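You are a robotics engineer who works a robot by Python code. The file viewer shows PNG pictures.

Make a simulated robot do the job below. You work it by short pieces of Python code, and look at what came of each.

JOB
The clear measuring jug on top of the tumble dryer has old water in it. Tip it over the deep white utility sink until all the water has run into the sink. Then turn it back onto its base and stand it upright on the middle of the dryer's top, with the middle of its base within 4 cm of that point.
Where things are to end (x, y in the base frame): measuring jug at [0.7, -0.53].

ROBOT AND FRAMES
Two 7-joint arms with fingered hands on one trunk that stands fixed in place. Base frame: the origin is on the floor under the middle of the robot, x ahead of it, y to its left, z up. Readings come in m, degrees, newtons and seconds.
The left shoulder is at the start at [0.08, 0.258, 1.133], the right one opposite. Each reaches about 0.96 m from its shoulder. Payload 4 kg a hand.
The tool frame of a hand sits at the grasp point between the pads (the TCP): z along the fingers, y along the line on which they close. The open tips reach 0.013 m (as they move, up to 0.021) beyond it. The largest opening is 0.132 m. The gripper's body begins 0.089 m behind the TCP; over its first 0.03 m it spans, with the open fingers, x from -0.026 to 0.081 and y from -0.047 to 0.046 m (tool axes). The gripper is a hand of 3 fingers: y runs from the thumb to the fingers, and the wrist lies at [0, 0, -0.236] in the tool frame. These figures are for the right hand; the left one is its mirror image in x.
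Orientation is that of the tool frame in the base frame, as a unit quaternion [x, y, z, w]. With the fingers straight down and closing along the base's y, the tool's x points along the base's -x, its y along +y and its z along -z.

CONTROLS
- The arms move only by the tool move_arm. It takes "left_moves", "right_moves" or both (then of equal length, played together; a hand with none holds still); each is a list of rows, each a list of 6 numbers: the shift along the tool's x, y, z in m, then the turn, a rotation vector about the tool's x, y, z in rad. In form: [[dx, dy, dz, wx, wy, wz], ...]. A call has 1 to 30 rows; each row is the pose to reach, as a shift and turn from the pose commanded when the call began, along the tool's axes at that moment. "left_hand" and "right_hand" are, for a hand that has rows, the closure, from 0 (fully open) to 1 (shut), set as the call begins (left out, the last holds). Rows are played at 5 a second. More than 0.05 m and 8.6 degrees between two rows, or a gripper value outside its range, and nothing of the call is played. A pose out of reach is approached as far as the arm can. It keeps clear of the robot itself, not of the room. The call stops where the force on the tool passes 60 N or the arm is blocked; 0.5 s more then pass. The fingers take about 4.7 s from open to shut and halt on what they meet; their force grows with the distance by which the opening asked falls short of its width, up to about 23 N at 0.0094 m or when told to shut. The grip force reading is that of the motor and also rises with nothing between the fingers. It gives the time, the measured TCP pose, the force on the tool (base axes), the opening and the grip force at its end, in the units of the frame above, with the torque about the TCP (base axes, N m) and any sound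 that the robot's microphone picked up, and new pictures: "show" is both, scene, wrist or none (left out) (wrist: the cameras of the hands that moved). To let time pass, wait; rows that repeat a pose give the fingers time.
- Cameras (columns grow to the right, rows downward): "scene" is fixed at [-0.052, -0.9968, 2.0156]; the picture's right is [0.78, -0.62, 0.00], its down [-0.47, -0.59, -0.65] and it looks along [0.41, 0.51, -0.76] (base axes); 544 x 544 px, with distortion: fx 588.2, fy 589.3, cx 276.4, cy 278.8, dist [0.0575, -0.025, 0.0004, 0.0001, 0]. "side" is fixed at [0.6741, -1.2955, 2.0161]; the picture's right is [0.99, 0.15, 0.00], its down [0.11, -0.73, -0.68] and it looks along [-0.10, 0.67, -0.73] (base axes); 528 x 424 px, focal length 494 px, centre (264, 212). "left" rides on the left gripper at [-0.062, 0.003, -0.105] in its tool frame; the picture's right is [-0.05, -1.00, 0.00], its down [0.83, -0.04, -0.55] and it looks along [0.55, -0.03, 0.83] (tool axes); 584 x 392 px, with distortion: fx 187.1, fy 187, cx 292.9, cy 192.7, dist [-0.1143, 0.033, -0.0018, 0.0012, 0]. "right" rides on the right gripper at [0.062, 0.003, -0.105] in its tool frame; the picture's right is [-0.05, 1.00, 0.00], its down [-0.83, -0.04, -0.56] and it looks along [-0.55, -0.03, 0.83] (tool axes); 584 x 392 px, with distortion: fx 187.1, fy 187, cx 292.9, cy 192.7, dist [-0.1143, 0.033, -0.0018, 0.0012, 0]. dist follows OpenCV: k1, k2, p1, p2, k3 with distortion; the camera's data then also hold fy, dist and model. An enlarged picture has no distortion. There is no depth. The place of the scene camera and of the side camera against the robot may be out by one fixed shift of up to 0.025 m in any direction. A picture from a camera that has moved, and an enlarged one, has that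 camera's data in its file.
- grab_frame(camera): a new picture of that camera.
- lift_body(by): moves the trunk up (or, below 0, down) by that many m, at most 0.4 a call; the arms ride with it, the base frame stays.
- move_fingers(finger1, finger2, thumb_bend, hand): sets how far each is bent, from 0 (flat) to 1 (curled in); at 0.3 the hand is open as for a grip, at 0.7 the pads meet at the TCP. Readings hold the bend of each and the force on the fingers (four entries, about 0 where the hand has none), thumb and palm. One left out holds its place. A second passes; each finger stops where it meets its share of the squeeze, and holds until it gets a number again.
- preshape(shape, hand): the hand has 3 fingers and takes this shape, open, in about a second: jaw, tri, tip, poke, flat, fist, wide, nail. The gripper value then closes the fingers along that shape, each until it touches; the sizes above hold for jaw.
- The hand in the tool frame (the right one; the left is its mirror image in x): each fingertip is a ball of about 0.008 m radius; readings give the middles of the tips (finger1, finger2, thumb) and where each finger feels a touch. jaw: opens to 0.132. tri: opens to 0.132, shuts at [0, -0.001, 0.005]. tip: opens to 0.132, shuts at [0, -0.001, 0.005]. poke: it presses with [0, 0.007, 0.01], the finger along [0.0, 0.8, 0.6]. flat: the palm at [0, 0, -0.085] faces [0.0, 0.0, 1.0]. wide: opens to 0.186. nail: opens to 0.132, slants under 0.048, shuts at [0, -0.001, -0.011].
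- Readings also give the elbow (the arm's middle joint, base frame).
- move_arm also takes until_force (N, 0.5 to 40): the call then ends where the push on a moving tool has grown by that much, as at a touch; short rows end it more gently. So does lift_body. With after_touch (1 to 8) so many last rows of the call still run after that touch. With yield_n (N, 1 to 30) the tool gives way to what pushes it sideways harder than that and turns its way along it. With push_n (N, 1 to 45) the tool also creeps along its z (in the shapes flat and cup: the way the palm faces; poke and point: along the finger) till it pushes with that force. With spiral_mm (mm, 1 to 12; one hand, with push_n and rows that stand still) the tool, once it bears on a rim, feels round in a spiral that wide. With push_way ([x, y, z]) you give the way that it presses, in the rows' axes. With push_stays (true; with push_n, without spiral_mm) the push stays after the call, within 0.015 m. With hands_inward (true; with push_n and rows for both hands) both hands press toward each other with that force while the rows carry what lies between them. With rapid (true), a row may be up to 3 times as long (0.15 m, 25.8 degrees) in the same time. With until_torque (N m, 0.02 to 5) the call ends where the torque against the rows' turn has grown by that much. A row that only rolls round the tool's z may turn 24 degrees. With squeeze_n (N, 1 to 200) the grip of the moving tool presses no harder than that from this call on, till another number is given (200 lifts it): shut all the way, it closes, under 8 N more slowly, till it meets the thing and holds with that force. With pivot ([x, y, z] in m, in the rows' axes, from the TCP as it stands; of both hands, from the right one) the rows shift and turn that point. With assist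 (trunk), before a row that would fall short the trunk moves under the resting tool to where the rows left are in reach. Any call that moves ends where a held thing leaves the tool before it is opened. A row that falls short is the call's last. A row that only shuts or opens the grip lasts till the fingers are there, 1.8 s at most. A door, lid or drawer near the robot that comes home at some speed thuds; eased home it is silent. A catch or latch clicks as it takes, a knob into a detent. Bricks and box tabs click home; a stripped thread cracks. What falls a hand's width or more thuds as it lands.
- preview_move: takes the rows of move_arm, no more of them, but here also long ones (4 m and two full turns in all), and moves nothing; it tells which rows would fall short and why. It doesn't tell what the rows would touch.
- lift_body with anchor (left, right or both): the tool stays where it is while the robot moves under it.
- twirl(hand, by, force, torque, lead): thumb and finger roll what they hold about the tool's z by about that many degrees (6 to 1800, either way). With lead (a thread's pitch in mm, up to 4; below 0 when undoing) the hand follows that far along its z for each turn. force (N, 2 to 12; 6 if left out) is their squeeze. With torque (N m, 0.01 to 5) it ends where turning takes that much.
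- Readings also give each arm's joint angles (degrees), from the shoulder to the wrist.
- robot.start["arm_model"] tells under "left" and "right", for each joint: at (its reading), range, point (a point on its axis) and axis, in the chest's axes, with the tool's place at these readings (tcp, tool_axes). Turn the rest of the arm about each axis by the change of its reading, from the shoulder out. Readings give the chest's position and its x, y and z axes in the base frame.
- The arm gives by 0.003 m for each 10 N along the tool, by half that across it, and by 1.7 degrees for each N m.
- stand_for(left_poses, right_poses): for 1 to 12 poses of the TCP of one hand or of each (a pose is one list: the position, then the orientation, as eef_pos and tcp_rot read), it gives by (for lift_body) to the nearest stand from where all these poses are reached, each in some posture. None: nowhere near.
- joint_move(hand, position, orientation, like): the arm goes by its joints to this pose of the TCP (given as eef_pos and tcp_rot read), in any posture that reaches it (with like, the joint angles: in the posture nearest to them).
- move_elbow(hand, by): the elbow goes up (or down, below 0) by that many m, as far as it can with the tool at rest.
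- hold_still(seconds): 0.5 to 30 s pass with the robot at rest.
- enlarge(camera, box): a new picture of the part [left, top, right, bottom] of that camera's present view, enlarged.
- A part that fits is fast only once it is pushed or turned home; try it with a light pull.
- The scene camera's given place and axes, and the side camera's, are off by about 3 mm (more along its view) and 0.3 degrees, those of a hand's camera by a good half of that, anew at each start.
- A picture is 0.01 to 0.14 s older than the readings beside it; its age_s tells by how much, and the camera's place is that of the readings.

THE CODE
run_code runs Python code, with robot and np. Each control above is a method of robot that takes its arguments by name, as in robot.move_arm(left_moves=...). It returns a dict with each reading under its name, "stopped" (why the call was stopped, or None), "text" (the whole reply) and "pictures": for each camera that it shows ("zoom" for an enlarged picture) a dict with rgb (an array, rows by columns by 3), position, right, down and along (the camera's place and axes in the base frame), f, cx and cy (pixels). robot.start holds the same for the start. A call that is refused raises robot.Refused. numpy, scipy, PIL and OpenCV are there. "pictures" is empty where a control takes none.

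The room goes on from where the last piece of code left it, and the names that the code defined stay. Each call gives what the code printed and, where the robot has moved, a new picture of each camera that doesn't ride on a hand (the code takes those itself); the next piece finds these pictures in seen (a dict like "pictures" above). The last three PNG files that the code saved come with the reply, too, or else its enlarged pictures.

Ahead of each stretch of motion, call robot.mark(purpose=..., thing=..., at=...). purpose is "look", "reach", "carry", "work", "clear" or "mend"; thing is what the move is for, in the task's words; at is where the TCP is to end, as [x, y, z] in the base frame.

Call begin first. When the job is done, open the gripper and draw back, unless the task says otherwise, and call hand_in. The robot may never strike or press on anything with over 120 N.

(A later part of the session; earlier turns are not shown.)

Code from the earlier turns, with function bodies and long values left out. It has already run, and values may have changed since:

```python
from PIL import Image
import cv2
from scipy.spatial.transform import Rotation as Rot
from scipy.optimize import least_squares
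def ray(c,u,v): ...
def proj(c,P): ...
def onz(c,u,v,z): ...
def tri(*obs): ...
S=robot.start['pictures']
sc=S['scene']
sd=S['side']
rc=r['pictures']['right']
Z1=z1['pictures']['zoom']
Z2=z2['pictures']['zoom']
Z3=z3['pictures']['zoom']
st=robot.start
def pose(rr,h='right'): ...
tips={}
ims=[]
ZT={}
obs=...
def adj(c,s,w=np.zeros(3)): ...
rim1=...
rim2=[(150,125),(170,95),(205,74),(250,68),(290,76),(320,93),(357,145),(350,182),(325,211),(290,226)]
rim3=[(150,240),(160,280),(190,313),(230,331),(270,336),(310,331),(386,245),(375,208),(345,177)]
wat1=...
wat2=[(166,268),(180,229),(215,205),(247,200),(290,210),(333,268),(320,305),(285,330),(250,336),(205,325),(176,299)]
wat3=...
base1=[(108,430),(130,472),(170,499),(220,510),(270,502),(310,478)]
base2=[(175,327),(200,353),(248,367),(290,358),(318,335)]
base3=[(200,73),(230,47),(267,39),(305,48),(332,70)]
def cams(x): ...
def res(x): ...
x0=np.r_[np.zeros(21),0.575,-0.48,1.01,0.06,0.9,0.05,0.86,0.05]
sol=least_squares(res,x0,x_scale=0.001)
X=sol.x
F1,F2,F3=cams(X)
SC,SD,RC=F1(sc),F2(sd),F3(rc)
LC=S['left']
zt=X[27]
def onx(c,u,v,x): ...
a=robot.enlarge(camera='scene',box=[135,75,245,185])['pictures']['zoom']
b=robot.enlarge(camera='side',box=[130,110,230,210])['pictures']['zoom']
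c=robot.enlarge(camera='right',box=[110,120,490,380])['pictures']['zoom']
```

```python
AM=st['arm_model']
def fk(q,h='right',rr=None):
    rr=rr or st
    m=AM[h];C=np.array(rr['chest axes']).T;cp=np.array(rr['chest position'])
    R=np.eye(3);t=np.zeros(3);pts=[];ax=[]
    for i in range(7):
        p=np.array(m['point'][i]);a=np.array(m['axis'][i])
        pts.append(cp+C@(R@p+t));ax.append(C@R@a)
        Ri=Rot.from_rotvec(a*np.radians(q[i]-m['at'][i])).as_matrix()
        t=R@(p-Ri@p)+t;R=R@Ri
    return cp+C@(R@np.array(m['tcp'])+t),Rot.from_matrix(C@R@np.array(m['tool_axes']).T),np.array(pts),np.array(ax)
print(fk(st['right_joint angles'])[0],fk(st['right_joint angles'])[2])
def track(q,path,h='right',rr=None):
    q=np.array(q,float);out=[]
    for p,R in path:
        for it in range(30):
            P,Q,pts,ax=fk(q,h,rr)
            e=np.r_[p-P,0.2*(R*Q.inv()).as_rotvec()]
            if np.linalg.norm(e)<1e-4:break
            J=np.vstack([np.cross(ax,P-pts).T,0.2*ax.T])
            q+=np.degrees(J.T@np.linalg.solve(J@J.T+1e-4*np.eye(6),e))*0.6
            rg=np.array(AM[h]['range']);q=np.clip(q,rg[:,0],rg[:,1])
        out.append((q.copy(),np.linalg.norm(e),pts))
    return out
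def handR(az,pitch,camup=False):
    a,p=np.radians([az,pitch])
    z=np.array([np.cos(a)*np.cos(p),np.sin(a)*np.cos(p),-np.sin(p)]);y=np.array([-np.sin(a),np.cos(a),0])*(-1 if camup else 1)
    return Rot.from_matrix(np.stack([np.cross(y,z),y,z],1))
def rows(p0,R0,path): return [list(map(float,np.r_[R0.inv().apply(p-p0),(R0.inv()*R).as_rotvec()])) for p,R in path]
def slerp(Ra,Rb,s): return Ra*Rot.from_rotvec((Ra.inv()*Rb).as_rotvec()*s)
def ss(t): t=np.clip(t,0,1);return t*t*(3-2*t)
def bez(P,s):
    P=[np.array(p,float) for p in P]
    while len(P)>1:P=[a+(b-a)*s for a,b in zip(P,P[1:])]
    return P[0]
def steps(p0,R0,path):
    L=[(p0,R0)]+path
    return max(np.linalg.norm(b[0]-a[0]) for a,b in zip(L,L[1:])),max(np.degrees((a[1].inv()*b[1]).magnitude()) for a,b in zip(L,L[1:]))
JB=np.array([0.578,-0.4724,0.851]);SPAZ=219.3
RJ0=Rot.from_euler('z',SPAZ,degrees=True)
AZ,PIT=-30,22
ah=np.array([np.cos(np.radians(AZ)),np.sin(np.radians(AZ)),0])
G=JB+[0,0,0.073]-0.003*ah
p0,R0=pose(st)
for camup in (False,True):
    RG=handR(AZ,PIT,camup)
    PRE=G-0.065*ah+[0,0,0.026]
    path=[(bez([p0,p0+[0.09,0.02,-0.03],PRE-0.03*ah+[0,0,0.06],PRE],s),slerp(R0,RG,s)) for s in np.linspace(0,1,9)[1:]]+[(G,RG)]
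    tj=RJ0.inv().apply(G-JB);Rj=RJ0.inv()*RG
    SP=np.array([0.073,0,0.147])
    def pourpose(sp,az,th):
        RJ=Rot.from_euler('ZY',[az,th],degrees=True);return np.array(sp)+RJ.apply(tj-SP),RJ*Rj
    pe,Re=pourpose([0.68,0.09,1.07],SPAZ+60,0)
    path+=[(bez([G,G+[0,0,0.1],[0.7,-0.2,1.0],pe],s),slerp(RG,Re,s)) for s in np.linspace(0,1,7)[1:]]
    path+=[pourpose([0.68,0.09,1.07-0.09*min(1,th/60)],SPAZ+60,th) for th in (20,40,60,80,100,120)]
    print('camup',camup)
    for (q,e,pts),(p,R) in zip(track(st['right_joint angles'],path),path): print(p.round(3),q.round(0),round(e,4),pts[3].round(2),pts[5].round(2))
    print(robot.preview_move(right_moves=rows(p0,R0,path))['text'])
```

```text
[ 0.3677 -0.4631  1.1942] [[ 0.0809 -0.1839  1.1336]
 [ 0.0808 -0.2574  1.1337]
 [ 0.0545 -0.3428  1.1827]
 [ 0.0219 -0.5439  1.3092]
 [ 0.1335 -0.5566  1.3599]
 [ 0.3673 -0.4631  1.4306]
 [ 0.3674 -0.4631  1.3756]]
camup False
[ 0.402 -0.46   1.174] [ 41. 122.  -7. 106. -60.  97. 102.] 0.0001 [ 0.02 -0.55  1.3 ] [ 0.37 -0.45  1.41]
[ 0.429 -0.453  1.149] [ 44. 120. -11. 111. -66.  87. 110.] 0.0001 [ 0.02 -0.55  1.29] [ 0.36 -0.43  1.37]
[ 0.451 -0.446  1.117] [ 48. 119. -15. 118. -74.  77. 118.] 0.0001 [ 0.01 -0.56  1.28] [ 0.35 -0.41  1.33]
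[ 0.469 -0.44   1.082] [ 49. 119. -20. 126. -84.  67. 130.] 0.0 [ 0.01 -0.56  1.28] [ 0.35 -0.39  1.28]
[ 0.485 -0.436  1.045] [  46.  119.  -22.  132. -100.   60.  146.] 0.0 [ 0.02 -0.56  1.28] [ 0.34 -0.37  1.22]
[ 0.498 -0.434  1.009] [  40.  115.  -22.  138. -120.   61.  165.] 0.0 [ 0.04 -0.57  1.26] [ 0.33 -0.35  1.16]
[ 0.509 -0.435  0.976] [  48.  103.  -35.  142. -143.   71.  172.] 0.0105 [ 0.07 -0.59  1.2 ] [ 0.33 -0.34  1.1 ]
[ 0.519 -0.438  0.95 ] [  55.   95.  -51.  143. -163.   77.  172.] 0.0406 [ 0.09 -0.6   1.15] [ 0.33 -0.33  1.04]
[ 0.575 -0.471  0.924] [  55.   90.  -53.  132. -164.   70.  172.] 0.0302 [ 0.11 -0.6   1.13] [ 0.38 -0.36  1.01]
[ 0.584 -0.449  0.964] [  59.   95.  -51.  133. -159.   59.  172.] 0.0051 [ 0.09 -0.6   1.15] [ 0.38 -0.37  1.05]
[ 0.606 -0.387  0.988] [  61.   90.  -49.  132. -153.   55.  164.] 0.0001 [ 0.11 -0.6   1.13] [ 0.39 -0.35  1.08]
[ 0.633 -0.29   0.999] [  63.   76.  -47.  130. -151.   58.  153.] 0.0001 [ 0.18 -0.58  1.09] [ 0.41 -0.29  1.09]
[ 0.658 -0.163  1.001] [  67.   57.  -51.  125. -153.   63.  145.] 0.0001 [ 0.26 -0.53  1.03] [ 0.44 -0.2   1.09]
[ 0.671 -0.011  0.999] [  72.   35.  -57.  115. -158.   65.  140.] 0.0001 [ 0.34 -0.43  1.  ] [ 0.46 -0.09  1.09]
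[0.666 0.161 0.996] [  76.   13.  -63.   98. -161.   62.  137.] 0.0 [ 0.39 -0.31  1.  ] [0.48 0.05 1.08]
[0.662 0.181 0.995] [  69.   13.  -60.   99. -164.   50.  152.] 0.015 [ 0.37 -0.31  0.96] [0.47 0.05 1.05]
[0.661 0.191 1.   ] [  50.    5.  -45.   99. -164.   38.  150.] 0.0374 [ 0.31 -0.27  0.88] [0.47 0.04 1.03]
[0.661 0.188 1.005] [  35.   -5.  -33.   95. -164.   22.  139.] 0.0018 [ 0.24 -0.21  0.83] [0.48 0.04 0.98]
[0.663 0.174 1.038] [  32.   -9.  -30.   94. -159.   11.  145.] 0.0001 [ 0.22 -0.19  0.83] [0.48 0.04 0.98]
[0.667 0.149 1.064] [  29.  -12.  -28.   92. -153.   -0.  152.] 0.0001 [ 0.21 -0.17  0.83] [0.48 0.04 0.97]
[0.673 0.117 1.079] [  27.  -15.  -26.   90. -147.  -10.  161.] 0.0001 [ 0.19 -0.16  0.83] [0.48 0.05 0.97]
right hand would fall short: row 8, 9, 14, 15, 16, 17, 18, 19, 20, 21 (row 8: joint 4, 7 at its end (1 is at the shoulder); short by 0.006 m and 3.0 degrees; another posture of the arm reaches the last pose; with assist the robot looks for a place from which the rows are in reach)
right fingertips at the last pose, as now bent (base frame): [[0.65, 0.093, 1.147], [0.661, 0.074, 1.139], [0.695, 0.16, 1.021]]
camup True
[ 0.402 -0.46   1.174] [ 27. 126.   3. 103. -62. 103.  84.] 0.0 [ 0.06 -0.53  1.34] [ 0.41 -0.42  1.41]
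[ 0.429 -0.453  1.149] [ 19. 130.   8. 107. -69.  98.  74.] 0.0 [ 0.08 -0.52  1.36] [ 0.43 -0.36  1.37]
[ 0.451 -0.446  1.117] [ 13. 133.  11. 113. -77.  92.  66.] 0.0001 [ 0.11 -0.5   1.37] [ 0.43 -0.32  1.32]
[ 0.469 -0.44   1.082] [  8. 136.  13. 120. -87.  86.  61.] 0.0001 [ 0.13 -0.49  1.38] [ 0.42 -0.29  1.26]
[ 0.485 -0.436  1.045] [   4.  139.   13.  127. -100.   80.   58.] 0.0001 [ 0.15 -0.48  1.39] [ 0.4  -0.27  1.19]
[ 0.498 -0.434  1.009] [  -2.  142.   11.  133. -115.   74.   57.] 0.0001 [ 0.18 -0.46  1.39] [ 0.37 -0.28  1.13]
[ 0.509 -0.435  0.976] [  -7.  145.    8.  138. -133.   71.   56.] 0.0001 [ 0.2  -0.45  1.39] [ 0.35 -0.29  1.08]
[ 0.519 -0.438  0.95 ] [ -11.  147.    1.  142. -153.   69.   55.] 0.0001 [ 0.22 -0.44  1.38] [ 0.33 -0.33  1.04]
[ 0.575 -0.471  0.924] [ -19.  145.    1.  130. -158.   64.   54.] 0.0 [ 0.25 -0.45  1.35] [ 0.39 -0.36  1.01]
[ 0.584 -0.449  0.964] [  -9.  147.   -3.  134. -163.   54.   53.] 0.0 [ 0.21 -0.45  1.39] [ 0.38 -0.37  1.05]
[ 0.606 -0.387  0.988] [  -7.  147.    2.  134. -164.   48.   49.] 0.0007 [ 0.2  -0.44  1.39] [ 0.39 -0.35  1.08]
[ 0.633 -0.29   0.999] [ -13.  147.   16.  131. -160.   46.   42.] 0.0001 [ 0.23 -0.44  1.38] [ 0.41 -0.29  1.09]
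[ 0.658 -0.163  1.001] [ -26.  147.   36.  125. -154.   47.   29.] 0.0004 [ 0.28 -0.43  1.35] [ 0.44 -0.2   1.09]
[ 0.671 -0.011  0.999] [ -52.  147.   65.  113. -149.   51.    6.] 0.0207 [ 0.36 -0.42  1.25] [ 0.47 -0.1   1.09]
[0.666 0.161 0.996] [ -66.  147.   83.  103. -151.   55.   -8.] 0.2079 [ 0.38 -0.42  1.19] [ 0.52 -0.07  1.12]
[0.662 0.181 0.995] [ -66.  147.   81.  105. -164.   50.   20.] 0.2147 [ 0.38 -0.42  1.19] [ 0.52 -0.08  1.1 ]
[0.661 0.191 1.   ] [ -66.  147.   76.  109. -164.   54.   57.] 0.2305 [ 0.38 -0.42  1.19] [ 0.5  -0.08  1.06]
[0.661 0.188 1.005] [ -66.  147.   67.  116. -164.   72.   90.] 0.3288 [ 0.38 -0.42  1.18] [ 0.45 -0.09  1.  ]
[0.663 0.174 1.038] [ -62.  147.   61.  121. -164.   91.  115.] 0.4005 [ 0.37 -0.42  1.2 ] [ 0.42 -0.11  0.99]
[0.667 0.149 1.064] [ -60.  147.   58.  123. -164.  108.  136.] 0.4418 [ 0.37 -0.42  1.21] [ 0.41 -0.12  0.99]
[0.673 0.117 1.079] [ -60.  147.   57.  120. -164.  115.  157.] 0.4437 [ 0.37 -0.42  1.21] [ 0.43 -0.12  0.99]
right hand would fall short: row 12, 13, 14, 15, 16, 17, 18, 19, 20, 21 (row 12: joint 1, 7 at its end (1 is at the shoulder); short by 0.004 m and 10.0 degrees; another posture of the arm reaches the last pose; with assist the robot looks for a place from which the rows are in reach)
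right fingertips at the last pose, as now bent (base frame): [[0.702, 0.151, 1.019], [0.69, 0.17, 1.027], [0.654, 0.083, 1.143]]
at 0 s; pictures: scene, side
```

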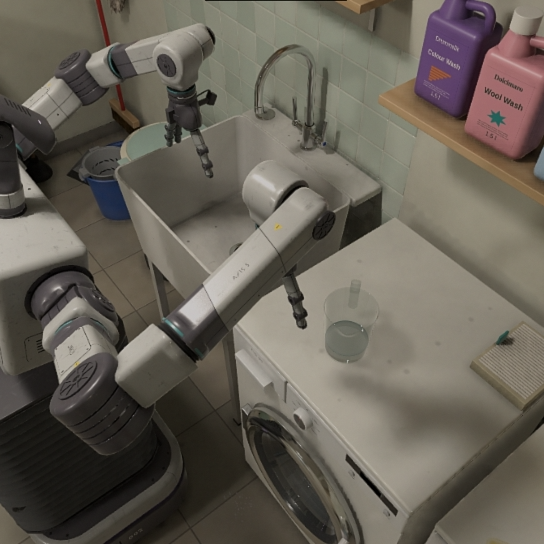

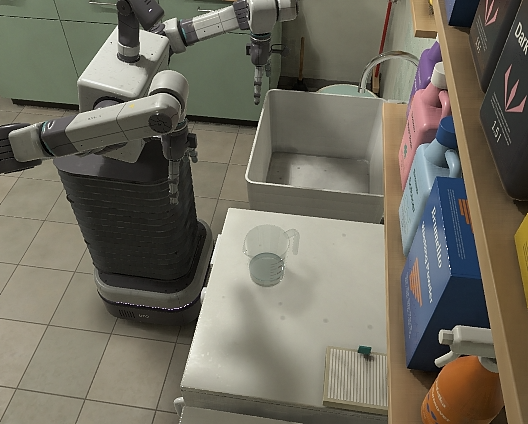

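```python
RGn=np.array(AM['right']['range'])
def ik(p,R,q0,elz=None,h='right',rr=None):
    def f(q):
        P,Q,pts,ax=fk(q,h,rr)
        e=list(np.r_[p-P,0.2*(R*Q.inv()).as_rotvec()])
        if elz is not None:e.append(0.05*(pts[3][2]-elz))
        return e
    s=least_squares(f,np.clip(q0,RGn[:,0]+.1,RGn[:,1]-.1),bounds=(RGn[:,0],RGn[:,1]),max_nfev=40)
    return s.x,np.linalg.norm(s.fun[:6]),fk(s.x,h,rr)[2]
RG=handR(AZ,PIT,False);tj=RJ0.inv().apply(G-JB);Rj=RJ0.inv()*RG
PRE=G-0.075*ah+[0,0,0.03]
keys={'pre':(PRE,RG),'grasp':(G,RG),'p0':pourpose([0.68,0.07,1.07],SPAZ+55,0),'p60':pourpose([0.68,0.07,0.99],SPAZ+55,60),'p90':pourpose([0.68,0.07,0.98],SPAZ+55,90),'p120':pourpose([0.68,0.07,0.98],SPAZ+55,120),'place':(G+[0.122,-0.058,0],RG)}
for elz in (1.2,1.1,1.0):
    q=np.array([60,80,-55,132,10,-70,5.])
    for k,(p,R) in keys.items():
        q,e,pts=ik(p,R,q,elz);print(elz,k,q.round(0),round(e,4),pts[3].round(2),pts[5].round(2))
qs=np.array(st['right_joint angles'])
qp,e,pts=ik(PRE,RG,np.array([60,80,-55,132,10,-70,5.]),1.1)
for s in np.linspace(0,1,11):
    P,Q,pts,ax=fk(qs+(qp-qs)*s);print(round(s,1),P,Q.apply([0,0,1]),pts[5])
```

```text
1.2 pre [ 124.   96. -147.  144.  -13.  -79.   15.] 0.0122 [ 0.08 -0.6   1.1 ] [ 0.33 -0.32  1.03]
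1.2 grasp [ 126.   90. -147.  133.   -7.  -71.   19.] 0.0002 [ 0.11 -0.6   1.12] [ 0.39 -0.36  1.01]
1.2 p0 [ 116.   13. -119.  105.   16.  -56.   20.] 0.0 [ 0.41 -0.31  1.2 ] [0.47 0.05 1.08]
1.2 p60 [ 117.    6. -134.   95.  -24.  -62.  109.] 0.0 [ 0.42 -0.27  1.2 ] [0.47 0.04 0.99]
1.2 p90 [ 117.    3. -137.   94.  -26.  -78.  140.] 0.0 [ 0.42 -0.26  1.2 ] [0.47 0.04 0.97]
1.2 p120 [ 117.    2. -139.   94.  -20.  -94.  166.] 0.0 [ 0.42 -0.25  1.2 ] [0.47 0.04 0.97]
1.2 place [ 128.   73. -147.  109.    3.  -56.   25.] 0.0001 [ 0.2  -0.58  1.16] [ 0.51 -0.42  1.01]
1.1 pre [ 124.   96. -147.  144.  -13.  -79.   15.] 0.0122 [ 0.07 -0.6   1.1 ] [ 0.33 -0.33  1.03]
1.1 grasp [ -5.  88. -15. 132.  -8. -71.  16.] 0.0001 [ 0.1 -0.6  1.1] [ 0.39 -0.36  1.01]
1.1 p0 [ 34. -23. -40.  98. -22. -63. -75.] 0.0004 [ 0.21 -0.11  0.86] [0.47 0.05 1.09]
1.1 p60 [ 23. -23. -37.  97. -16. -23. -33.] 0.0002 [ 0.16 -0.11  0.84] [0.47 0.04 0.99]
1.1 p90 [ 22. -23. -29.  88. -81.  -0.  57.] 0.0043 [ 0.16 -0.11  0.84] [0.47 0.04 0.98]
1.1 p120 [  23.  -20.  -21.   94. -164.   -8.  170.] 0.0005 [ 0.17 -0.13  0.83] [0.47 0.05 0.97]
1.1 place [  77.   78.  -71.  105. -163.   58.  170.] 0.0 [ 0.18 -0.58  1.1 ] [ 0.51 -0.42  1.01]
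1.0 pre [ 124.   96. -147.  144.  -13.  -79.   15.] 0.0122 [ 0.07 -0.6   1.1 ] [ 0.33 -0.33  1.03]
1.0 grasp [ -5.  68.  -8. 132. -12. -71.  -3.] 0.0 [ 0.07 -0.57  1.  ] [ 0.39 -0.36  1.01]
1.0 p0 [ 78.  14. -83. 103.   5. -66. -18.] 0.0 [ 0.39 -0.31  1.  ] [0.47 0.05 1.08]
1.0 p60 [ 79.  17. -94.  93. -39. -47.  72.] 0.0 [ 0.39 -0.33  1.  ] [0.47 0.04 0.99]
1.0 p90 [ 79.  17. -94.  89. -54. -56. 110.] 0.0 [ 0.39 -0.32  1.  ] [0.47 0.04 0.97]
1.0 p120 [ 79.  16. -95.  88. -58. -71. 138.] 0.0 [ 0.39 -0.32  1.  ] [0.47 0.04 0.97]
1.0 place [ 32.  67. -35. 108.  -3. -60.  -7.] 0.0 [ 0.16 -0.56  1.  ] [ 0.51 -0.42  1.01]
0.0 [ 0.3677 -0.4631  1.1942] [ 0.0019  0.0001 -1.    ] [ 0.3673 -0.4631  1.4306]
0.1 [ 0.4156 -0.4487  1.1521] [ 0.215   0.1906 -0.9579] [ 0.3648 -0.4938  1.3784]
0.2 [ 0.4627 -0.4281  1.1258] [ 0.4189  0.3542 -0.8361] [ 0.3637 -0.5119  1.3234]
0.3 [ 0.5061 -0.4085  1.1131] [ 0.6005  0.4572 -0.656 ] [ 0.3642 -0.5166  1.2682]
0.4 [ 0.5434 -0.3954  1.1079] [ 0.751   0.4777 -0.4558] [ 0.3659 -0.5084  1.2157]
0.5 [ 0.5723 -0.3912  1.102 ] [ 0.8666  0.4131 -0.2798] [ 0.3675 -0.4889  1.1682]
0.6 [ 0.591  -0.3948  1.0882] [ 0.9461  0.2789 -0.1648] [ 0.3674 -0.4607  1.1272]
0.7 [ 0.5972 -0.4031  1.0627] [ 0.9864  0.1014 -0.1291] [ 0.3641 -0.427   1.0933]
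0.8 [ 0.5885 -0.4132  1.0267] [ 0.9814 -0.0931 -0.1677] [ 0.3565 -0.3912  1.0663]
0.9 [ 0.5625 -0.4242  0.9856] [ 0.9237 -0.2868 -0.2538] [ 0.3442 -0.3564  1.0456]
1.0 [ 0.5188 -0.4367  0.9482] [ 0.8104 -0.4722 -0.3469] [ 0.3273 -0.3251  1.0302]
at 0 s; pictures: none, as the robot has not moved
```

```python
AZ,PIT=-30,20
RG=handR(AZ,PIT)
# hand spheres (tool frame): x,y,z,r
HS=[]
for x,sg in((0.012,1),(-0.012,1),(0,-1)):
    J_=[(0.032,-0.089),(0.056,-0.046),(0.070,-0.015),(0.0745,0.005)]
    for (a,b),rad in zip(zip(J_,J_[1:]),(0.0098,0.009,0.008)):
        for s in np.linspace(0,1,5):HS.append([x,sg*(a[0]+(b[0]-a[0])*s),a[1]+(b[1]-a[1])*s,rad])
for x in(-0.018,0.018):
    for y in(-0.035,0,0.035):HS.append([x,y,-0.096,0.011])
HS+=[[0.068,0.003,-0.113,0.02],[-0.036,0,-0.11,0.01],[0,0,-0.14,0.04],[0,0,-0.236,0.065]]
HS=np.array(HS)
def jugdist(P,jb=None,az=None):
    jb=JB if jb is None else jb;az=SPAZ if az is None else az
    L=Rot.from_euler('z',-az,degrees=True).apply(P-jb)
    h=np.clip(L[:,2],0,0.147);dr=np.hypot(L[:,0],L[:,1])-(0.05+0.0105*h/0.147);dz=np.abs(L[:,2]-h)
    d=np.where(dz>0,np.hypot(np.maximum(dr,0),dz),dr)
    def seg(a,b,r):
        a,b=np.array(a),np.array(b);t=np.clip((L-a)@(b-a)/((b-a)@(b-a)),0,1);return np.linalg.norm(L-a-t[:,None]*(b-a),axis=1)-r
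    return np.min([d,seg([-0.093,0,0.032],[-0.093,0,0.123],0.0105),seg([-0.06,0,0.125],[-0.093,0,0.125],0.0105),seg([0.05,0,0.115],[0.064,0,0.142],0.01)],axis=0)
def clear(p,R,jb=None,az=None):
    W=p+R.apply(HS[:,:3]);return (jugdist(W,jb,az)-HS[:,3]).min(),(W[:,2]-HS[:,3]).min()-0.851
print('grasp clearance',clear(G,RG))
def ik2(p,R,q0):
    P,Q,_,_=fk(q0)
    return track(q0,[(P+(p-P)*s,slerp(Q,R,s)) for s in np.linspace(0,1,6)[1:]]+[(p,R)])[-1]
qg,e,pts=ik2(G,RG,[60,88,-65,132,0,-70,10]);print(qg,e,pts[3])
for back,z,az,pit in[(0.07,1.03,-30,35),(0.08,1.02,-25,35),(0.08,1.02,-15,30),(0.09,1.0,-15,30),(0.09,1.0,-10,25),(0.10,1.0,0,25),(0.1,1.02,0,30),(0.12,1.02,10,30),(0.12,0.99,10,25)]:
    a_=np.radians((az+AZ)/2 if az<0 else az-10);A=JB-back*np.array([np.cos(a_),np.sin(a_),0]);A[2]=z;RA=handR(az,pit)
    qa,e,pts=ik2(A,RA,qg)
    T=[fk(qs+(qa-qs)*s)[:2] for s in np.linspace(0,1,31)];Ps=np.array([t[0] for t in T]);u=(A-Ps[0])/np.linalg.norm(A-Ps[0])
    print(back,z,az,pit,A.round(3),qa.round(0),round(e,4),pts[3].round(2),'len',np.linalg.norm(np.diff(Ps,axis=0),axis=1).sum().round(3),'dev',np.linalg.norm(np.cross(Ps-Ps[0],u),axis=1).max().round(3),'clr',min(clear(*t)[0] for t in T).round(3))
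```

```text
grasp clearance (np.float64(0.002995115735418415), np.float64(0.027749177982358764))
[ 51.3491  89.4987 -73.4306 131.973  -10.7655 -71.2485  19.9931] 9.800768624559376e-05 [ 0.1088 -0.5967  1.1136]
0.07 1.03 -30 35 [ 0.517 -0.437  1.03 ] [ 66. 101. -60. 144.  32. -79.   2.] 0.0635 [ 0.06 -0.6   1.17] len 0.639 dev 0.239 clr 0.015
0.08 1.02 -25 35 [ 0.507 -0.435  1.02 ] [ 64. 109. -62. 144.  30. -68.   2.] 0.0926 [ 0.02 -0.59  1.2 ] len 0.606 dev 0.22 clr 0.01
0.08 1.02 -15 30 [ 0.504 -0.442  1.02 ] [ 51. 125. -61. 144.  12. -43.  14.] 0.0835 [-0.01 -0.55  1.27] len 0.466 dev 0.154 clr 0.015
0.09 1.0 -15 30 [ 0.495 -0.438  1.   ] [ 49. 125. -64. 144.   4. -43.  19.] 0.0872 [-0.01 -0.55  1.28] len 0.447 dev 0.14 clr -0.007
0.09 1.0 -10 25 [ 0.493 -0.442  1.   ] [ 51. 126. -72. 144. -15. -36.  29.] 0.0441 [-0.02 -0.55  1.27] len 0.364 dev 0.097 clr 0.011
0.1 1.0 0 25 [ 0.48  -0.455  1.   ] [ 65. 129. -84. 142. -30. -15.  33.] 0.0001 [-0.07 -0.54  1.25] len 0.27 dev 0.054 clr 0.009
0.1 1.02 0 30 [ 0.48  -0.455  1.02 ] [ 58. 134. -73. 144.  -9. -13.  20.] 0.0068 [-0.07 -0.52  1.29] len 0.303 dev 0.091 clr 0.027
0.12 1.02 10 30 [ 0.458 -0.472  1.02 ] [ 71. 135. -83. 137. -24.   8.  24.] 0.0001 [-0.1  -0.52  1.25] len 0.226 dev 0.045 clr 0.038
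0.12 0.99 10 25 [ 0.458 -0.472  0.99 ] [  93.  132. -101.  132.  -53.   11.   42.] 0.0001 [-0.12 -0.53  1.16] len 0.232 dev 0.024 clr 0.044
at 0 s; pictures: none, as the robot has not moved
```

```python
tj=RJ0.inv().apply(G-JB);Rj=RJ0.inv()*RG
def ik2(p,R,q0,rr=None):
    P,Q,_,_=fk(q0,'right',rr)
    return track(q0,[(P+(p-P)*s,slerp(Q,R,s)) for s in np.linspace(0,1,6)[1:]]+[(p,R)],rr=rr)[-1]
def swivel(q,dz,rr=None):
    q=np.array(q,float);P0,Q0,pts0,_=fk(q,'right',rr)
    for it in range(60):
        P,Q,pts,ax=fk(q,'right',rr)
        if (pts[3][2]-pts0[3][2])*np.sign(dz)>=abs(dz):break
        J=np.vstack([np.cross(ax,P-pts).T,0.2*ax.T]);n=np.linalg.svd(J)[2][-1]
        v=(np.cross(ax[:3],pts[3]-pts[:3]).T@n[:3])[2]
        q=track(q+3*n*np.sign(v*dz),[(P0,Q0)],rr=rr)[0][0]
    return q
for by in(0.12,0.2):
    rr={'chest position':np.array(st['chest position'])+[0,0,by],'chest axes':st['chest axes']}
    q1,e,pts=ik2(p0,R0,qs,rr);print('by',by,q1.round(0),e,pts[3])
    for back,z,az,pit in[(0.11,0.97,-20,22),(0.11,0.99,-15,22),(0.11,0.98,-30,20)]:
        a_=np.radians((az+AZ)/2);A=JB-back*np.array([np.cos(a_),np.sin(a_),0]);A[2]=z;RA=handR(az,pit)
        qa,e,pts=ik2(A,RA,[20,65,-55,125,-30,-60,10],rr)
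        T=[fk(q1+(qa-q1)*s,'right',rr)[:2] for s in np.linspace(0,1,31)];Ps=np.array([t[0] for t in T]);u=(A-Ps[0])/np.linalg.norm(A-Ps[0])
        print(back,z,az,pit,A.round(3),qa.round(0),round(e,4),pts[3].round(2),'len',np.linalg.norm(np.diff(Ps,axis=0),axis=1).sum().round(3),'dev',np.linalg.norm(np.cross(Ps-Ps[0],u),axis=1).max().round(3),'clr',min(clear(*t)[0] for t in T).round(3))
    for dyaw in(35,55):
        pe,Re=pourpose([0.66,0.08,1.07],SPAZ+dyaw,0)
        path=[(G,RG)]+[(bez([G,G+[0,0,0.1],[0.7,-0.2,1.0],pe],s),slerp(RG,Re,s)) for s in np.linspace(0,1,7)[1:]]
        path+=[pourpose([0.66,0.08,1.07-0.09*min(1,th/60)],SPAZ+dyaw,th) for th in (20,40,60,80,100,120)]
        o=track(qa,path,rr=rr)
        for i in(0,6,9,12):print('  ',dyaw,i,o[i][0].round(0),round(o[i][1],4),o[i][2][3].round(2),o[i][2][5].round(2))
        print('    elbow +0.1',swivel(o[12][0],0.1,rr).round(0))
```

```text
by 0.12 [ 51. 118. -27. 114. -64.  94.  99.] 4.1710784453796306e-05 [ 0.0115 -0.5644  1.3852]
0.11 0.97 -20 22 [ 0.478 -0.426  0.97 ] [  8. 100. -55. 138. -34. -69.  40.] 0.0001 [ 0.1  -0.6   1.29] len 0.445 dev 0.155 clr -0.013
0.11 0.99 -15 22 [ 0.476 -0.43   0.99 ] [ 11. 109. -58. 139. -38. -62.  47.] 0.0001 [ 0.1  -0.59  1.34] len 0.391 dev 0.125 clr -0.01
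0.11 0.98 -30 20 [ 0.483 -0.417  0.98 ] [  9.  87. -51. 139. -28. -83.  29.] 0.0001 [ 0.1  -0.6   1.21] len 0.518 dev 0.198 clr -0.005
   35 0 [ 16.  75. -48. 118. -27. -68.  23.] 0.0001 [ 0.11 -0.58  1.14] [ 0.38 -0.36  1.  ]
   35 6 [ 54.  -3. -75.  81. -28. -73. -13.] 0.0 [ 0.31 -0.21  1.01] [0.46 0.13 1.08]
   35 9 [ 49.  -3. -73.  66. -70. -54.  69.] 0.0001 [ 0.29 -0.21  0.99] [0.45 0.13 0.98]
   35 12 [ 49.  -5. -70.  62. -88. -75. 131.] 0.0001 [ 0.29 -0.2   0.99] [0.46 0.13 0.97]
    elbow +0.1 [  76.   -3. -110.   66.  -45.  -97.  140.]
   55 0 [ 16.  75. -48. 118. -27. -68.  23.] 0.0001 [ 0.11 -0.58  1.14] [ 0.38 -0.36  1.  ]
   55 6 [ 52.   9. -74.  95. -19. -56. -24.] 0.0 [ 0.3  -0.28  1.  ] [0.45 0.06 1.08]
   55 9 [  29.   -3.  -45.   78. -102.  -13.   75.] 0.0001 [ 0.2  -0.22  0.94] [0.45 0.05 0.98]
   55 12 [  37.    3.  -54.   77. -108.  -46.  145.] 0.0001 [ 0.24 -0.25  0.95] [0.45 0.06 0.97]
    elbow +0.1 [ 67.  11. -96.  77. -69. -74. 145.]
by 0.2 [ 52. 117. -39. 119. -70.  84. 100.] 6.88684247337765e-05 [ 0.0116 -0.5688  1.4546]
0.11 0.97 -20 22 [ 0.478 -0.426  0.97 ] [  5.  86. -55. 126. -42. -68.  38.] 0.0001 [ 0.09 -0.59  1.28] len 0.441 dev 0.157 clr -0.017
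0.11 0.99 -15 22 [ 0.476 -0.43   0.99 ] [  5.  94. -56. 128. -45. -63.  44.] 0.0001 [ 0.1  -0.6   1.33] len 0.394 dev 0.133 clr -0.004
0.11 0.98 -30 20 [ 0.483 -0.417  0.98 ] [  7.  75. -54. 127. -37. -80.  30.] 0.0001 [ 0.09 -0.58  1.22] len 0.504 dev 0.193 clr -0.004
   35 0 [ 16.  66. -52. 105. -36. -64.  28.] 0.0001 [ 0.11 -0.56  1.17] [ 0.38 -0.36  1.  ]
   35 6 [ 49.  -4. -75.  71. -35. -65.  -5.] 0.0 [ 0.29 -0.21  1.07] [0.46 0.13 1.08]
   35 9 [ 49.  -6. -78.  52. -76. -55.  84.] 0.0001 [ 0.29 -0.19  1.07] [0.45 0.13 0.98]
   35 12 [ 49.  -8. -76.  48. -88. -80. 143.] 0.0001 [ 0.29 -0.18  1.07] [0.46 0.13 0.97]
    elbow +0.1 [  77.  -11. -130.   54.  -28. -102.  155.]
   55 0 [ 16.  66. -52. 105. -36. -64.  28.] 0.0001 [ 0.11 -0.56  1.17] [ 0.38 -0.36  1.  ]
   55 6 [ 47.   9. -76.  85. -29. -48. -15.] 0.0 [ 0.28 -0.28  1.06] [0.45 0.06 1.08]
   55 9 [  40.    5.  -63.   66. -104.  -28.   97.] 0.0001 [ 0.25 -0.26  1.04] [0.45 0.05 0.98]
   55 12 [  41.    4.  -64.   64. -108.  -57.  155.] 0.0001 [ 0.26 -0.25  1.04] [0.45 0.06 0.97]
    elbow +0.1 [  70.    5. -112.   65.  -62.  -83.  157.]
at 0 s; pictures: none, as the robot has not moved
```

```python
robot.mark(purpose='reach',thing='measuring jug',at=list(map(float,G)))
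cur=robot.lift_body(by=0.15,anchor='right')
print(cur['text'])
print(fk(cur['right_joint angles'],'right',cur)[0])
```

```text
time: 3.0
left_eef_pos: [0.4901, -0.0012, 1.3079]
left_tcp_rot: [-0.001, 1.0, 0.0, 0.001]
left_force: [1.0, 0.4, 0.1]
left_wrist_torque: [-0.03, -0.04, 0.03]
left_width: 0.1321
left_grip_force: 0.1
left_shape: jaw
left_bend: [0.3, 0.3, 0.3]
left_finger forces: [0.0, 0.0, 0.0, 0.0, 0.0, 0.0]
left_fingertips: [[-0.0119, 0.0743, 0.0053], [0.0119, 0.0742, 0.0054], [0.0006, -0.0756, 0.0047]]
left_joint angles: [108.3, 14.5, -73.6, 71.3, -81.7, 113.4, -29.4]
left_elbow: [0.3465, 0.3152, 1.3942]
right_eef_pos: [0.3708, -0.4648, 1.19]
right_tcp_rot: [0.0, 1.0, 0.001, -0.001]
right_force: [0.5, -0.4, -0.1]
right_wrist_torque: [0.01, 0.0, 0.03]
right_width: 0.1318
right_grip_force: 0.1
right_shape: jaw
right_bend: [0.3, 0.3, 0.3]
right_finger forces: [0.1, 0.0, 0.1, 0.0, 0.1, 0.0]
right_fingertips: [[0.0126, 0.0738, 0.005], [-0.0123, 0.0732, 0.0053], [0.0002, -0.0749, 0.0038]]
right_joint angles: [24.0, 112.8, -15.8, 109.2, -67.7, 89.3, 101.7]
right_elbow: [0.0116, -0.5744, 1.4224]
trunk travel left (down, up): [-0.323, 0.138]
chest position: [-0.0096, -0.0024, 1.2961]
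chest axes: [[0.9986, 0.0001, -0.0535], [0.0, 1.0, 0.0019], [0.0535, -0.0019, 0.9986]]
[ 0.3668 -0.4638  1.1918]
at 3 s; pictures: scene, side
```

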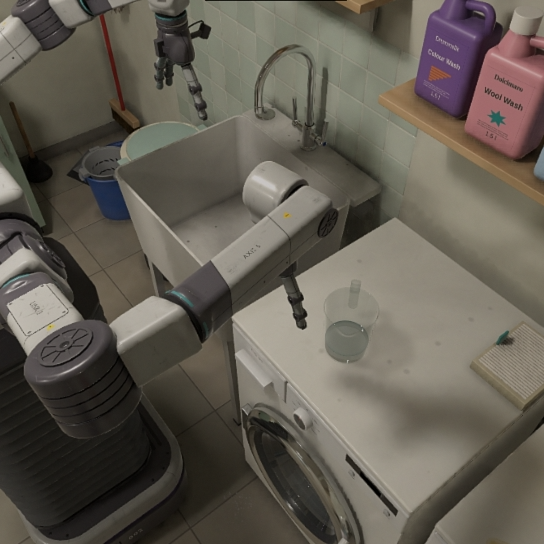

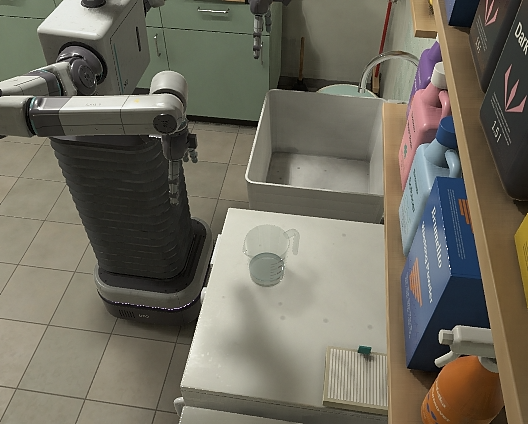

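```python
q1=np.array(cur['right_joint angles']);rr=cur
for A,az,pit in[([0.44,-0.41,0.99],-15,22),([0.44,-0.42,1.0],-5,22),([0.43,-0.42,1.0],0,22),([0.43,-0.40,1.0],-20,25),([0.44,-0.40,0.98],-30,20),([0.42,-0.41,0.99],-10,22)]:
    A=np.array(A);RA=handR(az,pit)
    for seed in([10,60,-45,120,-40,-55,20],[-5,50,-35,120,-50,-55,20]):
        qa,e,pts=ik2(A,RA,seed,rr)
        T=[fk(q1+(qa-q1)*s,'right',rr)[:2] for s in np.linspace(0,1,31)];Ps=np.array([t[0] for t in T]);u=(A-Ps[0])/np.linalg.norm(A-Ps[0])
        print(az,pit,A.round(3),qa.round(0),round(e,4),pts[3].round(2),'len',np.linalg.norm(np.diff(Ps,axis=0),axis=1).sum().round(3),'dev',np.linalg.norm(np.cross(Ps-Ps[0],u),axis=1).max().round(3),'xmax',Ps[:,0].max().round(3),'clr',min(clear(*t)[0] for t in T).round(3))
for dyaw in(35,50):
    pe,Re=pourpose([0.65,0.08,1.07],SPAZ+dyaw,0)
    path=[(G,RG)]+[(bez([G,G+[0,0,0.1],[0.65,-0.2,1.0],pe],s),slerp(RG,Re,s)) for s in np.linspace(0,1,7)[1:]]
    path+=[pourpose([0.65,0.08,1.07-0.09*min(1,th/60)],SPAZ+dyaw,th) for th in (20,40,60,80,100,120)]
    o=track(qa,path,rr=rr)
    for i in(0,6,9,12):print('  ',dyaw,i,o[i][0].round(0),round(o[i][1],4),o[i][2][3].round(2),o[i][2][5].round(2))
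```

```text
-15 22 [ 0.44 -0.41  0.99] [ -9.  96. -46. 133. -37. -64.  38.] 0.0001 [ 0.05 -0.6   1.3 ] len 0.396 dev 0.137 xmax 0.503 clr 0.026
-15 22 [ 0.44 -0.41  0.99] [-57.  77.   7. 133. -39. -57.  23.] 0.0001 [-0.02 -0.59  1.23] len 0.5 dev 0.196 xmax 0.507 clr 0.037
-5 22 [ 0.44 -0.42  1.  ] [ -7. 108. -50. 131. -49. -53.  54.] 0.0001 [ 0.06 -0.59  1.37] len 0.322 dev 0.088 xmax 0.481 clr 0.022
-5 22 [ 0.44 -0.42  1.  ] [-19. 113. -41. 131. -48. -57.  60.] 0.0 [ 0.09 -0.58  1.39] len 0.325 dev 0.087 xmax 0.482 clr 0.023
0 22 [ 0.43 -0.42  1.  ] [ -7. 112. -52. 129. -57. -50.  62.] 0.0001 [ 0.06 -0.58  1.39] len 0.295 dev 0.066 xmax 0.469 clr 0.025
0 22 [ 0.43 -0.42  1.  ] [-23. 120. -41. 129. -55. -58.  70.] 0.0001 [ 0.11 -0.56  1.42] len 0.3 dev 0.065 xmax 0.472 clr 0.024
-20 25 [ 0.43 -0.4   1.  ] [ -9.  93. -45. 139. -29. -71.  32.] 0.0001 [ 0.05 -0.6   1.29] len 0.43 dev 0.161 xmax 0.507 clr 0.043
-20 25 [ 0.43 -0.4   1.  ] [-49.  80.  -1. 138. -31. -67.  20.] 0.0001 [-0.   -0.59  1.23] len 0.514 dev 0.205 xmax 0.509 clr 0.051
-30 20 [ 0.44 -0.4   0.98] [ -6.  72. -45. 132. -35. -82.  21.] 0.0001 [ 0.03 -0.58  1.17] len 0.489 dev 0.191 xmax 0.545 clr 0.023
-30 20 [ 0.44 -0.4   0.98] [-20.  61. -28. 131. -39. -76.  11.] 0.0001 [-0.02 -0.55  1.12] len 0.525 dev 0.209 xmax 0.545 clr 0.03
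-10 22 [ 0.42 -0.41  0.99] [-11. 103. -49. 134. -45. -62.  48.] 0.0001 [ 0.06 -0.59  1.34] len 0.36 dev 0.112 xmax 0.479 clr 0.038
-10 22 [ 0.42 -0.41  0.99] [-29. 112. -35. 134. -43. -67.  56.] 0.0001 [ 0.11 -0.58  1.38] len 0.366 dev 0.111 xmax 0.48 clr 0.041
   35 0 [-66. 147.  -4. 109.   1. -71.  82.] 0.0041 [ 0.3  -0.45  1.37] [ 0.38 -0.36  1.01]
   35 6 [-66. 147.  48. 107.  13. -86.  48.] 0.4573 [ 0.31 -0.42  1.38] [ 0.5  -0.12  1.24]
   35 9 [ -66.  147.   41.  103.  -11. -112.  110.] 0.5746 [ 0.31 -0.43  1.38] [ 0.49 -0.15  1.2 ]
   35 12 [ -66.  147.   44.   97.  -13. -115.  163.] 0.5027 [ 0.31 -0.43  1.38] [ 0.52 -0.15  1.22]
   50 0 [-66. 147.  -4. 109.   1. -71.  82.] 0.0041 [ 0.3  -0.45  1.37] [ 0.38 -0.36  1.01]
   50 6 [-66. 147.  45. 106.  -1. -69.  44.] 0.3911 [ 0.31 -0.42  1.38] [ 0.49 -0.13  1.22]
   50 9 [-66. 147.  39. 101. -28. -94. 110.] 0.5003 [ 0.31 -0.43  1.38] [ 0.49 -0.16  1.18]
   50 12 [ -66.  147.   41.   98.  -26. -115.  164.] 0.4825 [ 0.31 -0.43  1.38] [ 0.5  -0.16  1.2 ]
at 3 s; pictures: none, as the robot has not moved
```

```python
def ikj2(p,R,j2,seed,rr):
    def full(x): return np.r_[x[0],j2,x[1:]]
    def f(x):
        P,Q,_,_=fk(full(x),'right',rr);return np.r_[p-P,0.2*(R*Q.inv()).as_rotvec()]
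    x=np.delete(np.array(seed,float),1)
    for it in range(60):
        P,Q,pts,ax=fk(full(x),'right',rr);J=np.delete(np.vstack([np.cross(ax,P-pts).T,0.2*ax.T]),1,axis=1)
        d=np.degrees(np.linalg.solve(J.T@J+1e-5*np.eye(6),J.T@f(x)));x+=d*min(1,8/max(1e-9,np.abs(d).max()))
    return full(x),np.linalg.norm(f(x)),pts
for A,az,pit in[([0.43,-0.405,0.985],-20,22),([0.44,-0.41,0.985],-15,20),([0.44,-0.42,0.985],-5,20),([0.44,-0.395,0.975],-30,20)]:
    A=np.array(A);RA=handR(az,pit)
    for j2 in(70,55,40):
        qa,e,pts=ikj2(A,RA,j2,[-20,61,-28,131,-39,-76,11],rr)
        T=[fk(q1+(qa-q1)*s,'right',rr)[:2] for s in np.linspace(0,1,31)];Ps=np.array([t[0] for t in T]);u=(A-Ps[0])/np.linalg.norm(A-Ps[0])
        print(az,pit,A.round(3),qa.round(0),round(e,4),pts[3].round(2),'len',np.linalg.norm(np.diff(Ps,axis=0),axis=1).sum().round(3),'dev',np.linalg.norm(np.cross(Ps-Ps[0],u),axis=1).max().round(3),'xmax',Ps[:,0].max().round(3),'clr',min(clear(*t)[0] for t in T).round(3))
        dyaw=40
        pe,Re=pourpose([0.65,0.08,1.07],SPAZ+dyaw,0)
        path=[(A+(G-A)*s,slerp(RA,RG,s)) for s in np.linspace(0,1,7)[1:]]+[(bez([G,G+[0,0,0.1],[0.65,-0.2,1.0],pe],s),slerp(RG,Re,s)) for s in np.linspace(0,1,7)[1:]]
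        path+=[pourpose([0.65,0.08,1.07-0.09*min(1,th/60)],SPAZ+dyaw,th) for th in (20,40,60,80,100,120)]
        o=track(qa,path,rr=rr)
        print('      ',[(o[i][0].round(0),round(o[i][1],3)) for i in(5,11,17)])
```

```text
-20 22 [ 0.43  -0.405  0.985] [-42.  70.  -8. 134. -39. -63.  16.] 0.0 [-0.04 -0.58  1.19] len 0.511 dev 0.203 xmax 0.512 clr 0.041
       [(array([  1.,  51., -30., 103., -33., -57.,   6.]), np.float64(0.0)), (array([ 39.,  -5., -66.,  71., -33., -57., -16.]), np.float64(0.0)), (array([ 40.,  -7., -65.,  51., -96., -67., 145.]), np.float64(0.0))]
-20 22 [ 0.43  -0.405  0.985] [-40.  55.  -6. 134. -40. -56.   3.] 0.0 [-0.09 -0.53  1.13] len 0.548 dev 0.223 xmax 0.514 clr 0.044
       [(array([ -3.,  44., -23., 103., -35., -54.,  -0.]), np.float64(0.0)), (array([ 37.,  -7., -63.,  71., -36., -55., -19.]), np.float64(0.0)), (array([ 39.,  -7., -63.,  51., -98., -66., 145.]), np.float64(0.0))]
-20 22 [ 0.43  -0.405  0.985] [-38.  40.  -4. 134. -39. -50. -12.] 0.0 [-0.12 -0.48  1.08] len 0.591 dev 0.244 xmax 0.516 clr 0.047
       [(array([ -5.,  34., -15., 102., -38., -50., -10.]), np.float64(0.0)), (array([ 34.,  -9., -58.,  71., -39., -53., -23.]), np.float64(0.0)), (array([  38.,   -8.,  -61.,   51., -102.,  -65.,  145.]), np.float64(0.0))]
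-15 20 [ 0.44  -0.41   0.985] [-48.  70.  -1. 131. -43. -54.  19.] 0.0 [-0.05 -0.58  1.2 ] len 0.497 dev 0.194 xmax 0.509 clr 0.034
       [(array([  1.,  51., -30., 103., -33., -57.,   6.]), np.float64(0.0)), (array([ 39.,  -5., -66.,  71., -33., -57., -16.]), np.float64(0.0)), (array([ 40.,  -7., -65.,  51., -96., -67., 145.]), np.float64(0.0))]
-15 20 [ 0.44  -0.41   0.985] [-44.  55.  -1. 131. -43. -47.   5.] 0.0 [-0.09 -0.54  1.14] len 0.531 dev 0.214 xmax 0.51 clr 0.035
       [(array([ -3.,  44., -23., 103., -36., -54.,  -1.]), np.float64(0.0)), (array([ 37.,  -7., -63.,  71., -36., -55., -19.]), np.float64(0.0)), (array([ 39.,  -7., -63.,  51., -98., -66., 145.]), np.float64(0.0))]
-15 20 [ 0.44  -0.41   0.985] [-40.  40.   0. 132. -40. -41. -12.] 0.0 [-0.13 -0.48  1.08] len 0.577 dev 0.238 xmax 0.514 clr 0.038
       [(array([ -5.,  33., -14., 102., -38., -49., -11.]), np.float64(0.0)), (array([ 33., -10., -58.,  70., -40., -53., -23.]), np.float64(0.0)), (array([  38.,   -8.,  -60.,   51., -102.,  -65.,  145.]), np.float64(0.0))]
-5 20 [ 0.44  -0.42   0.985] [-68.  70.  21. 128. -52. -38.  28.] 0.0 [-0.06 -0.58  1.23] len 0.482 dev 0.184 xmax 0.49 clr 0.034
       [(array([-66., 138.,   3., 108.,  -3., -72.,  73.]), np.float64(0.027)), (array([-66., 147.,  47., 107.,   8., -81.,  46.]), np.float64(0.436)), (array([ -66.,  147.,   43.,   98.,  -17., -115.,  163.]), np.float64(0.496))]
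-5 20 [ 0.44  -0.42   0.985] [-54.  55.  12. 128. -46. -29.   9.] 0.0 [-0.12 -0.54  1.16] len 0.512 dev 0.207 xmax 0.494 clr 0.03
       [(array([ -2.,  46., -25., 103., -35., -55.,   1.]), np.float64(0.0)), (array([ 38.,  -6., -64.,  71., -35., -56., -18.]), np.float64(0.0)), (array([ 39.,  -7., -64.,  51., -98., -67., 145.]), np.float64(0.0))]
-5 20 [ 0.44  -0.42   0.985] [-46.  40.   9. 131. -32. -25. -18.] 0.0 [-0.15 -0.48  1.1 ] len 0.574 dev 0.241 xmax 0.502 clr 0.033
       [(array([ -6.,  29., -11., 102., -39., -47., -15.]), np.float64(0.0)), (array([ 32., -11., -55.,  70., -42., -52., -25.]), np.float64(0.0)), (array([  37.,   -8.,  -59.,   51., -103.,  -64.,  145.]), np.float64(0.0))]
-30 20 [ 0.44  -0.395  0.975] [ -7.  70. -44. 131. -36. -81.  19.] 0.0 [ 0.02 -0.57  1.16] len 0.493 dev 0.191 xmax 0.546 clr 0.022
       [(array([  9.,  60., -43., 103., -30., -61.,  15.]), np.float64(0.0)), (array([ 43.,  -3., -72.,  72., -29., -59., -12.]), np.float64(0.0)), (array([ 42.,  -6., -68.,  50., -93., -69., 145.]), np.float64(0.0))]
-30 20 [ 0.44  -0.395  0.975] [-22.  55. -25. 130. -42. -74.   6.] 0.0 [-0.03 -0.53  1.1 ] len 0.536 dev 0.213 xmax 0.545 clr 0.031
       [(array([ -0.,  49., -28., 103., -34., -56.,   5.]), np.float64(0.0)), (array([ 39.,  -6., -66.,  71., -34., -56., -17.]), np.float64(0.0)), (array([ 40.,  -7., -65.,  51., -97., -67., 145.]), np.float64(0.0))]
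-30 20 [ 0.44  -0.395  0.975] [-27.  40. -16. 129. -46. -65.  -5.] 0.0 [-0.08 -0.47  1.05] len 0.575 dev 0.231 xmax 0.544 clr 0.038
       [(array([ -4.,  39., -19., 102., -37., -52.,  -5.]), np.float64(0.0)), (array([ 35.,  -8., -61.,  71., -38., -54., -21.]), np.float64(0.0)), (array([  38.,   -8.,  -62.,   51., -100.,  -66.,  145.]), np.float64(0.0))]
at 3 s; pictures: none, as the robot has not moved
```

```python
A=np.array([0.43,-0.40,0.985]);RA=handR(-23,21)
qa,e,pts=ikj2(A,RA,71,[-20,61,-28,131,-39,-76,11],rr)
T=[fk(q1+(qa-q1)*s,'right',rr)[:2] for s in np.linspace(0,1,31)]
cl=min(clear(*t)[0] for t in T);print(qa,cl)
if cl>0.033:
    robot.mark(purpose='reach',thing='measuring jug',at=list(map(float,G)))
    cur=robot.joint_move(hand='right',position=list(map(float,A)),orientation=list(map(float,RA.as_quat())),like=list(map(float,qa)))
    print(cur['text'])
    w=robot.grab_frame(camera='right')['pictures']['right']
    Image.fromarray(w['rgb']).resize((1168,784),Image.LANCZOS).save('w.png')
```

```text
[-32.3304  71.     -18.7659 134.0131 -38.7841 -69.3001  17.2845] 0.04041408773462837
time: 7.2
left_eef_pos: [0.4904, -0.0012, 1.3089]
left_tcp_rot: [-0.001, 1.0, 0.0, 0.0]
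left_force: [0.2, 0.3, 0.0]
left_wrist_torque: [0.0, 0.0, -0.01]
left_width: 0.1321
left_grip_force: 0.1
left_shape: jaw
left_bend: [0.3, 0.3, 0.3]
left_finger forces: [0.0, 0.1, 0.0, 0.0, 0.1, 0.0]
left_fingertips: [[-0.0119, 0.0743, 0.0053], [0.0119, 0.0742, 0.0054], [0.0006, -0.0756, 0.0047]]
left_joint angles: [108.3, 14.3, -73.6, 70.9, -81.7, 113.5, -29.5]
left_elbow: [0.3508, 0.312, 1.394]
right_eef_pos: [0.4321, -0.402, 0.9819]
right_tcp_rot: [0.164, 0.807, -0.112, 0.557]
right_force: [-0.3, -0.8, 0.2]
right_wrist_torque: [-0.03, 0.01, 0.01]
right_width: 0.1319
right_grip_force: 0.1
right_shape: jaw
right_bend: [0.3, 0.3, 0.3]
right_finger forces: [0.0, 0.0, 0.0, 0.0, 0.1, 0.0]
right_fingertips: [[0.0126, 0.0738, 0.005], [-0.0123, 0.0732, 0.0053], [0.0002, -0.0749, 0.0038]]
right_joint angles: [-33.3, 70.4, -18.2, 133.8, -39.8, -68.9, 17.5]
right_elbow: [-0.0235, -0.5756, 1.1802]
trunk travel left (down, up): [-0.323, 0.138]
chest position: [-0.01, -0.0019, 1.2961]
chest axes: [[0.9986, 0.0001, -0.0532], [0.0, 1.0, 0.0015], [0.0532, -0.0015, 0.9986]]
at 7 s; pictures: scene, side, w.png
```

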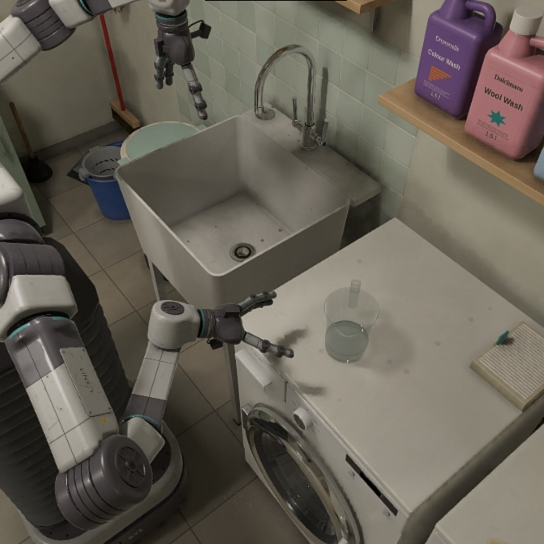

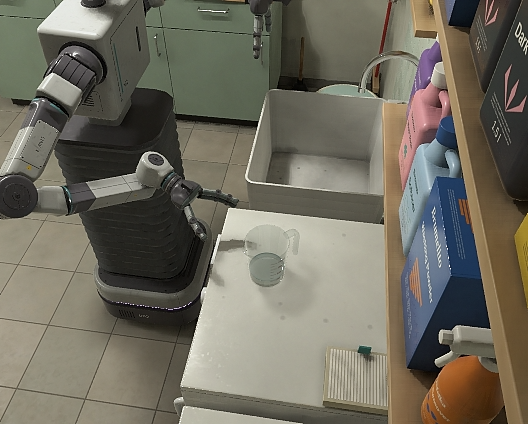

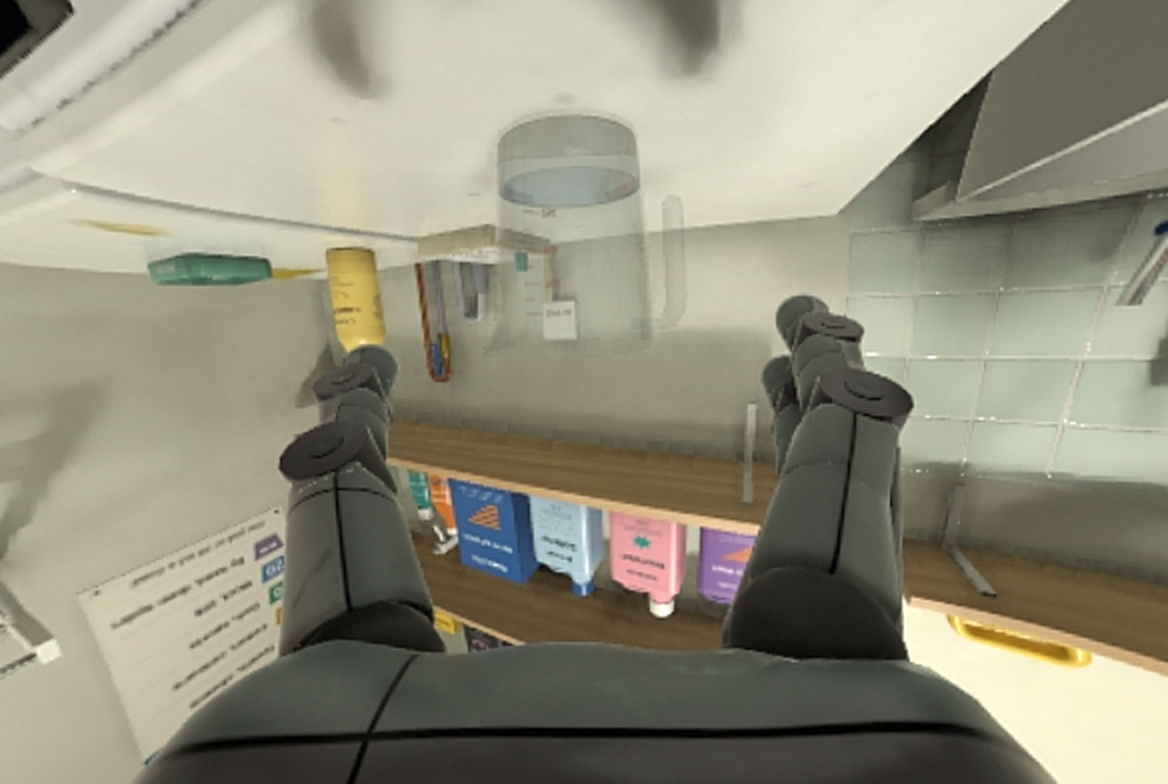

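```python
def drawjug(c,pj,RJ,scale=2,water=None):
    im=cv2.resize(c['rgb'],None,fx=scale,fy=scale,interpolation=cv2.INTER_CUBIC)
    t=np.linspace(0,2*np.pi,37)
    L=[np.c_[r_*np.cos(t),r_*np.sin(t),np.full_like(t,h)] for r_,h in((0.049,0),(0.0600,0.1445))]
    L.append(np.array([[0.073,0,0.147],[-0.093,0,0.032],[-0.093,0,0.08],[-0.093,0,0.123]]))
    for P in L:
        for q in proj(c,pj+RJ.apply(P)):
            if np.abs(q).max()<5000: cv2.circle(im,(int((q[0]+.5)*scale),int((q[1]+.5)*scale)),2,(255,0,0),-1)
    return im
zw=robot.enlarge(camera='right',box=[190,45,400,186])['pictures']['zoom']
Image.fromarray(drawjug(zw,JB,RJ0)).save('w.png')
s2=F1(seen['scene'])
for n,u,v in[('nl',117,170),('nr',217,277),('fr',348,204),('fl',240,115)]:print(n,onz(s2,u,v,0.862))
print('near right',tri((s2,217,276),(SD,248,181)))
print('drain',tri((s2,242,252),(LC,240,6)))
print(zw['position'],zw['f'])
```

```text
nl [0.461  0.4206 0.862 ]
nr [ 0.4566 -0.1179  0.862 ]
fr [ 0.9091 -0.1208  0.862 ]
fl [0.9228 0.4262 0.862 ]
near right (array([ 0.4616, -0.1095,  0.855 ]), [0.0002, 0.0002])
drain (array([0.7237, 0.1693, 0.5402]), [0.003, 0.003])
[ 0.3238 -0.3519  0.9633] 474.9
at 7 s; pictures: w.png
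```

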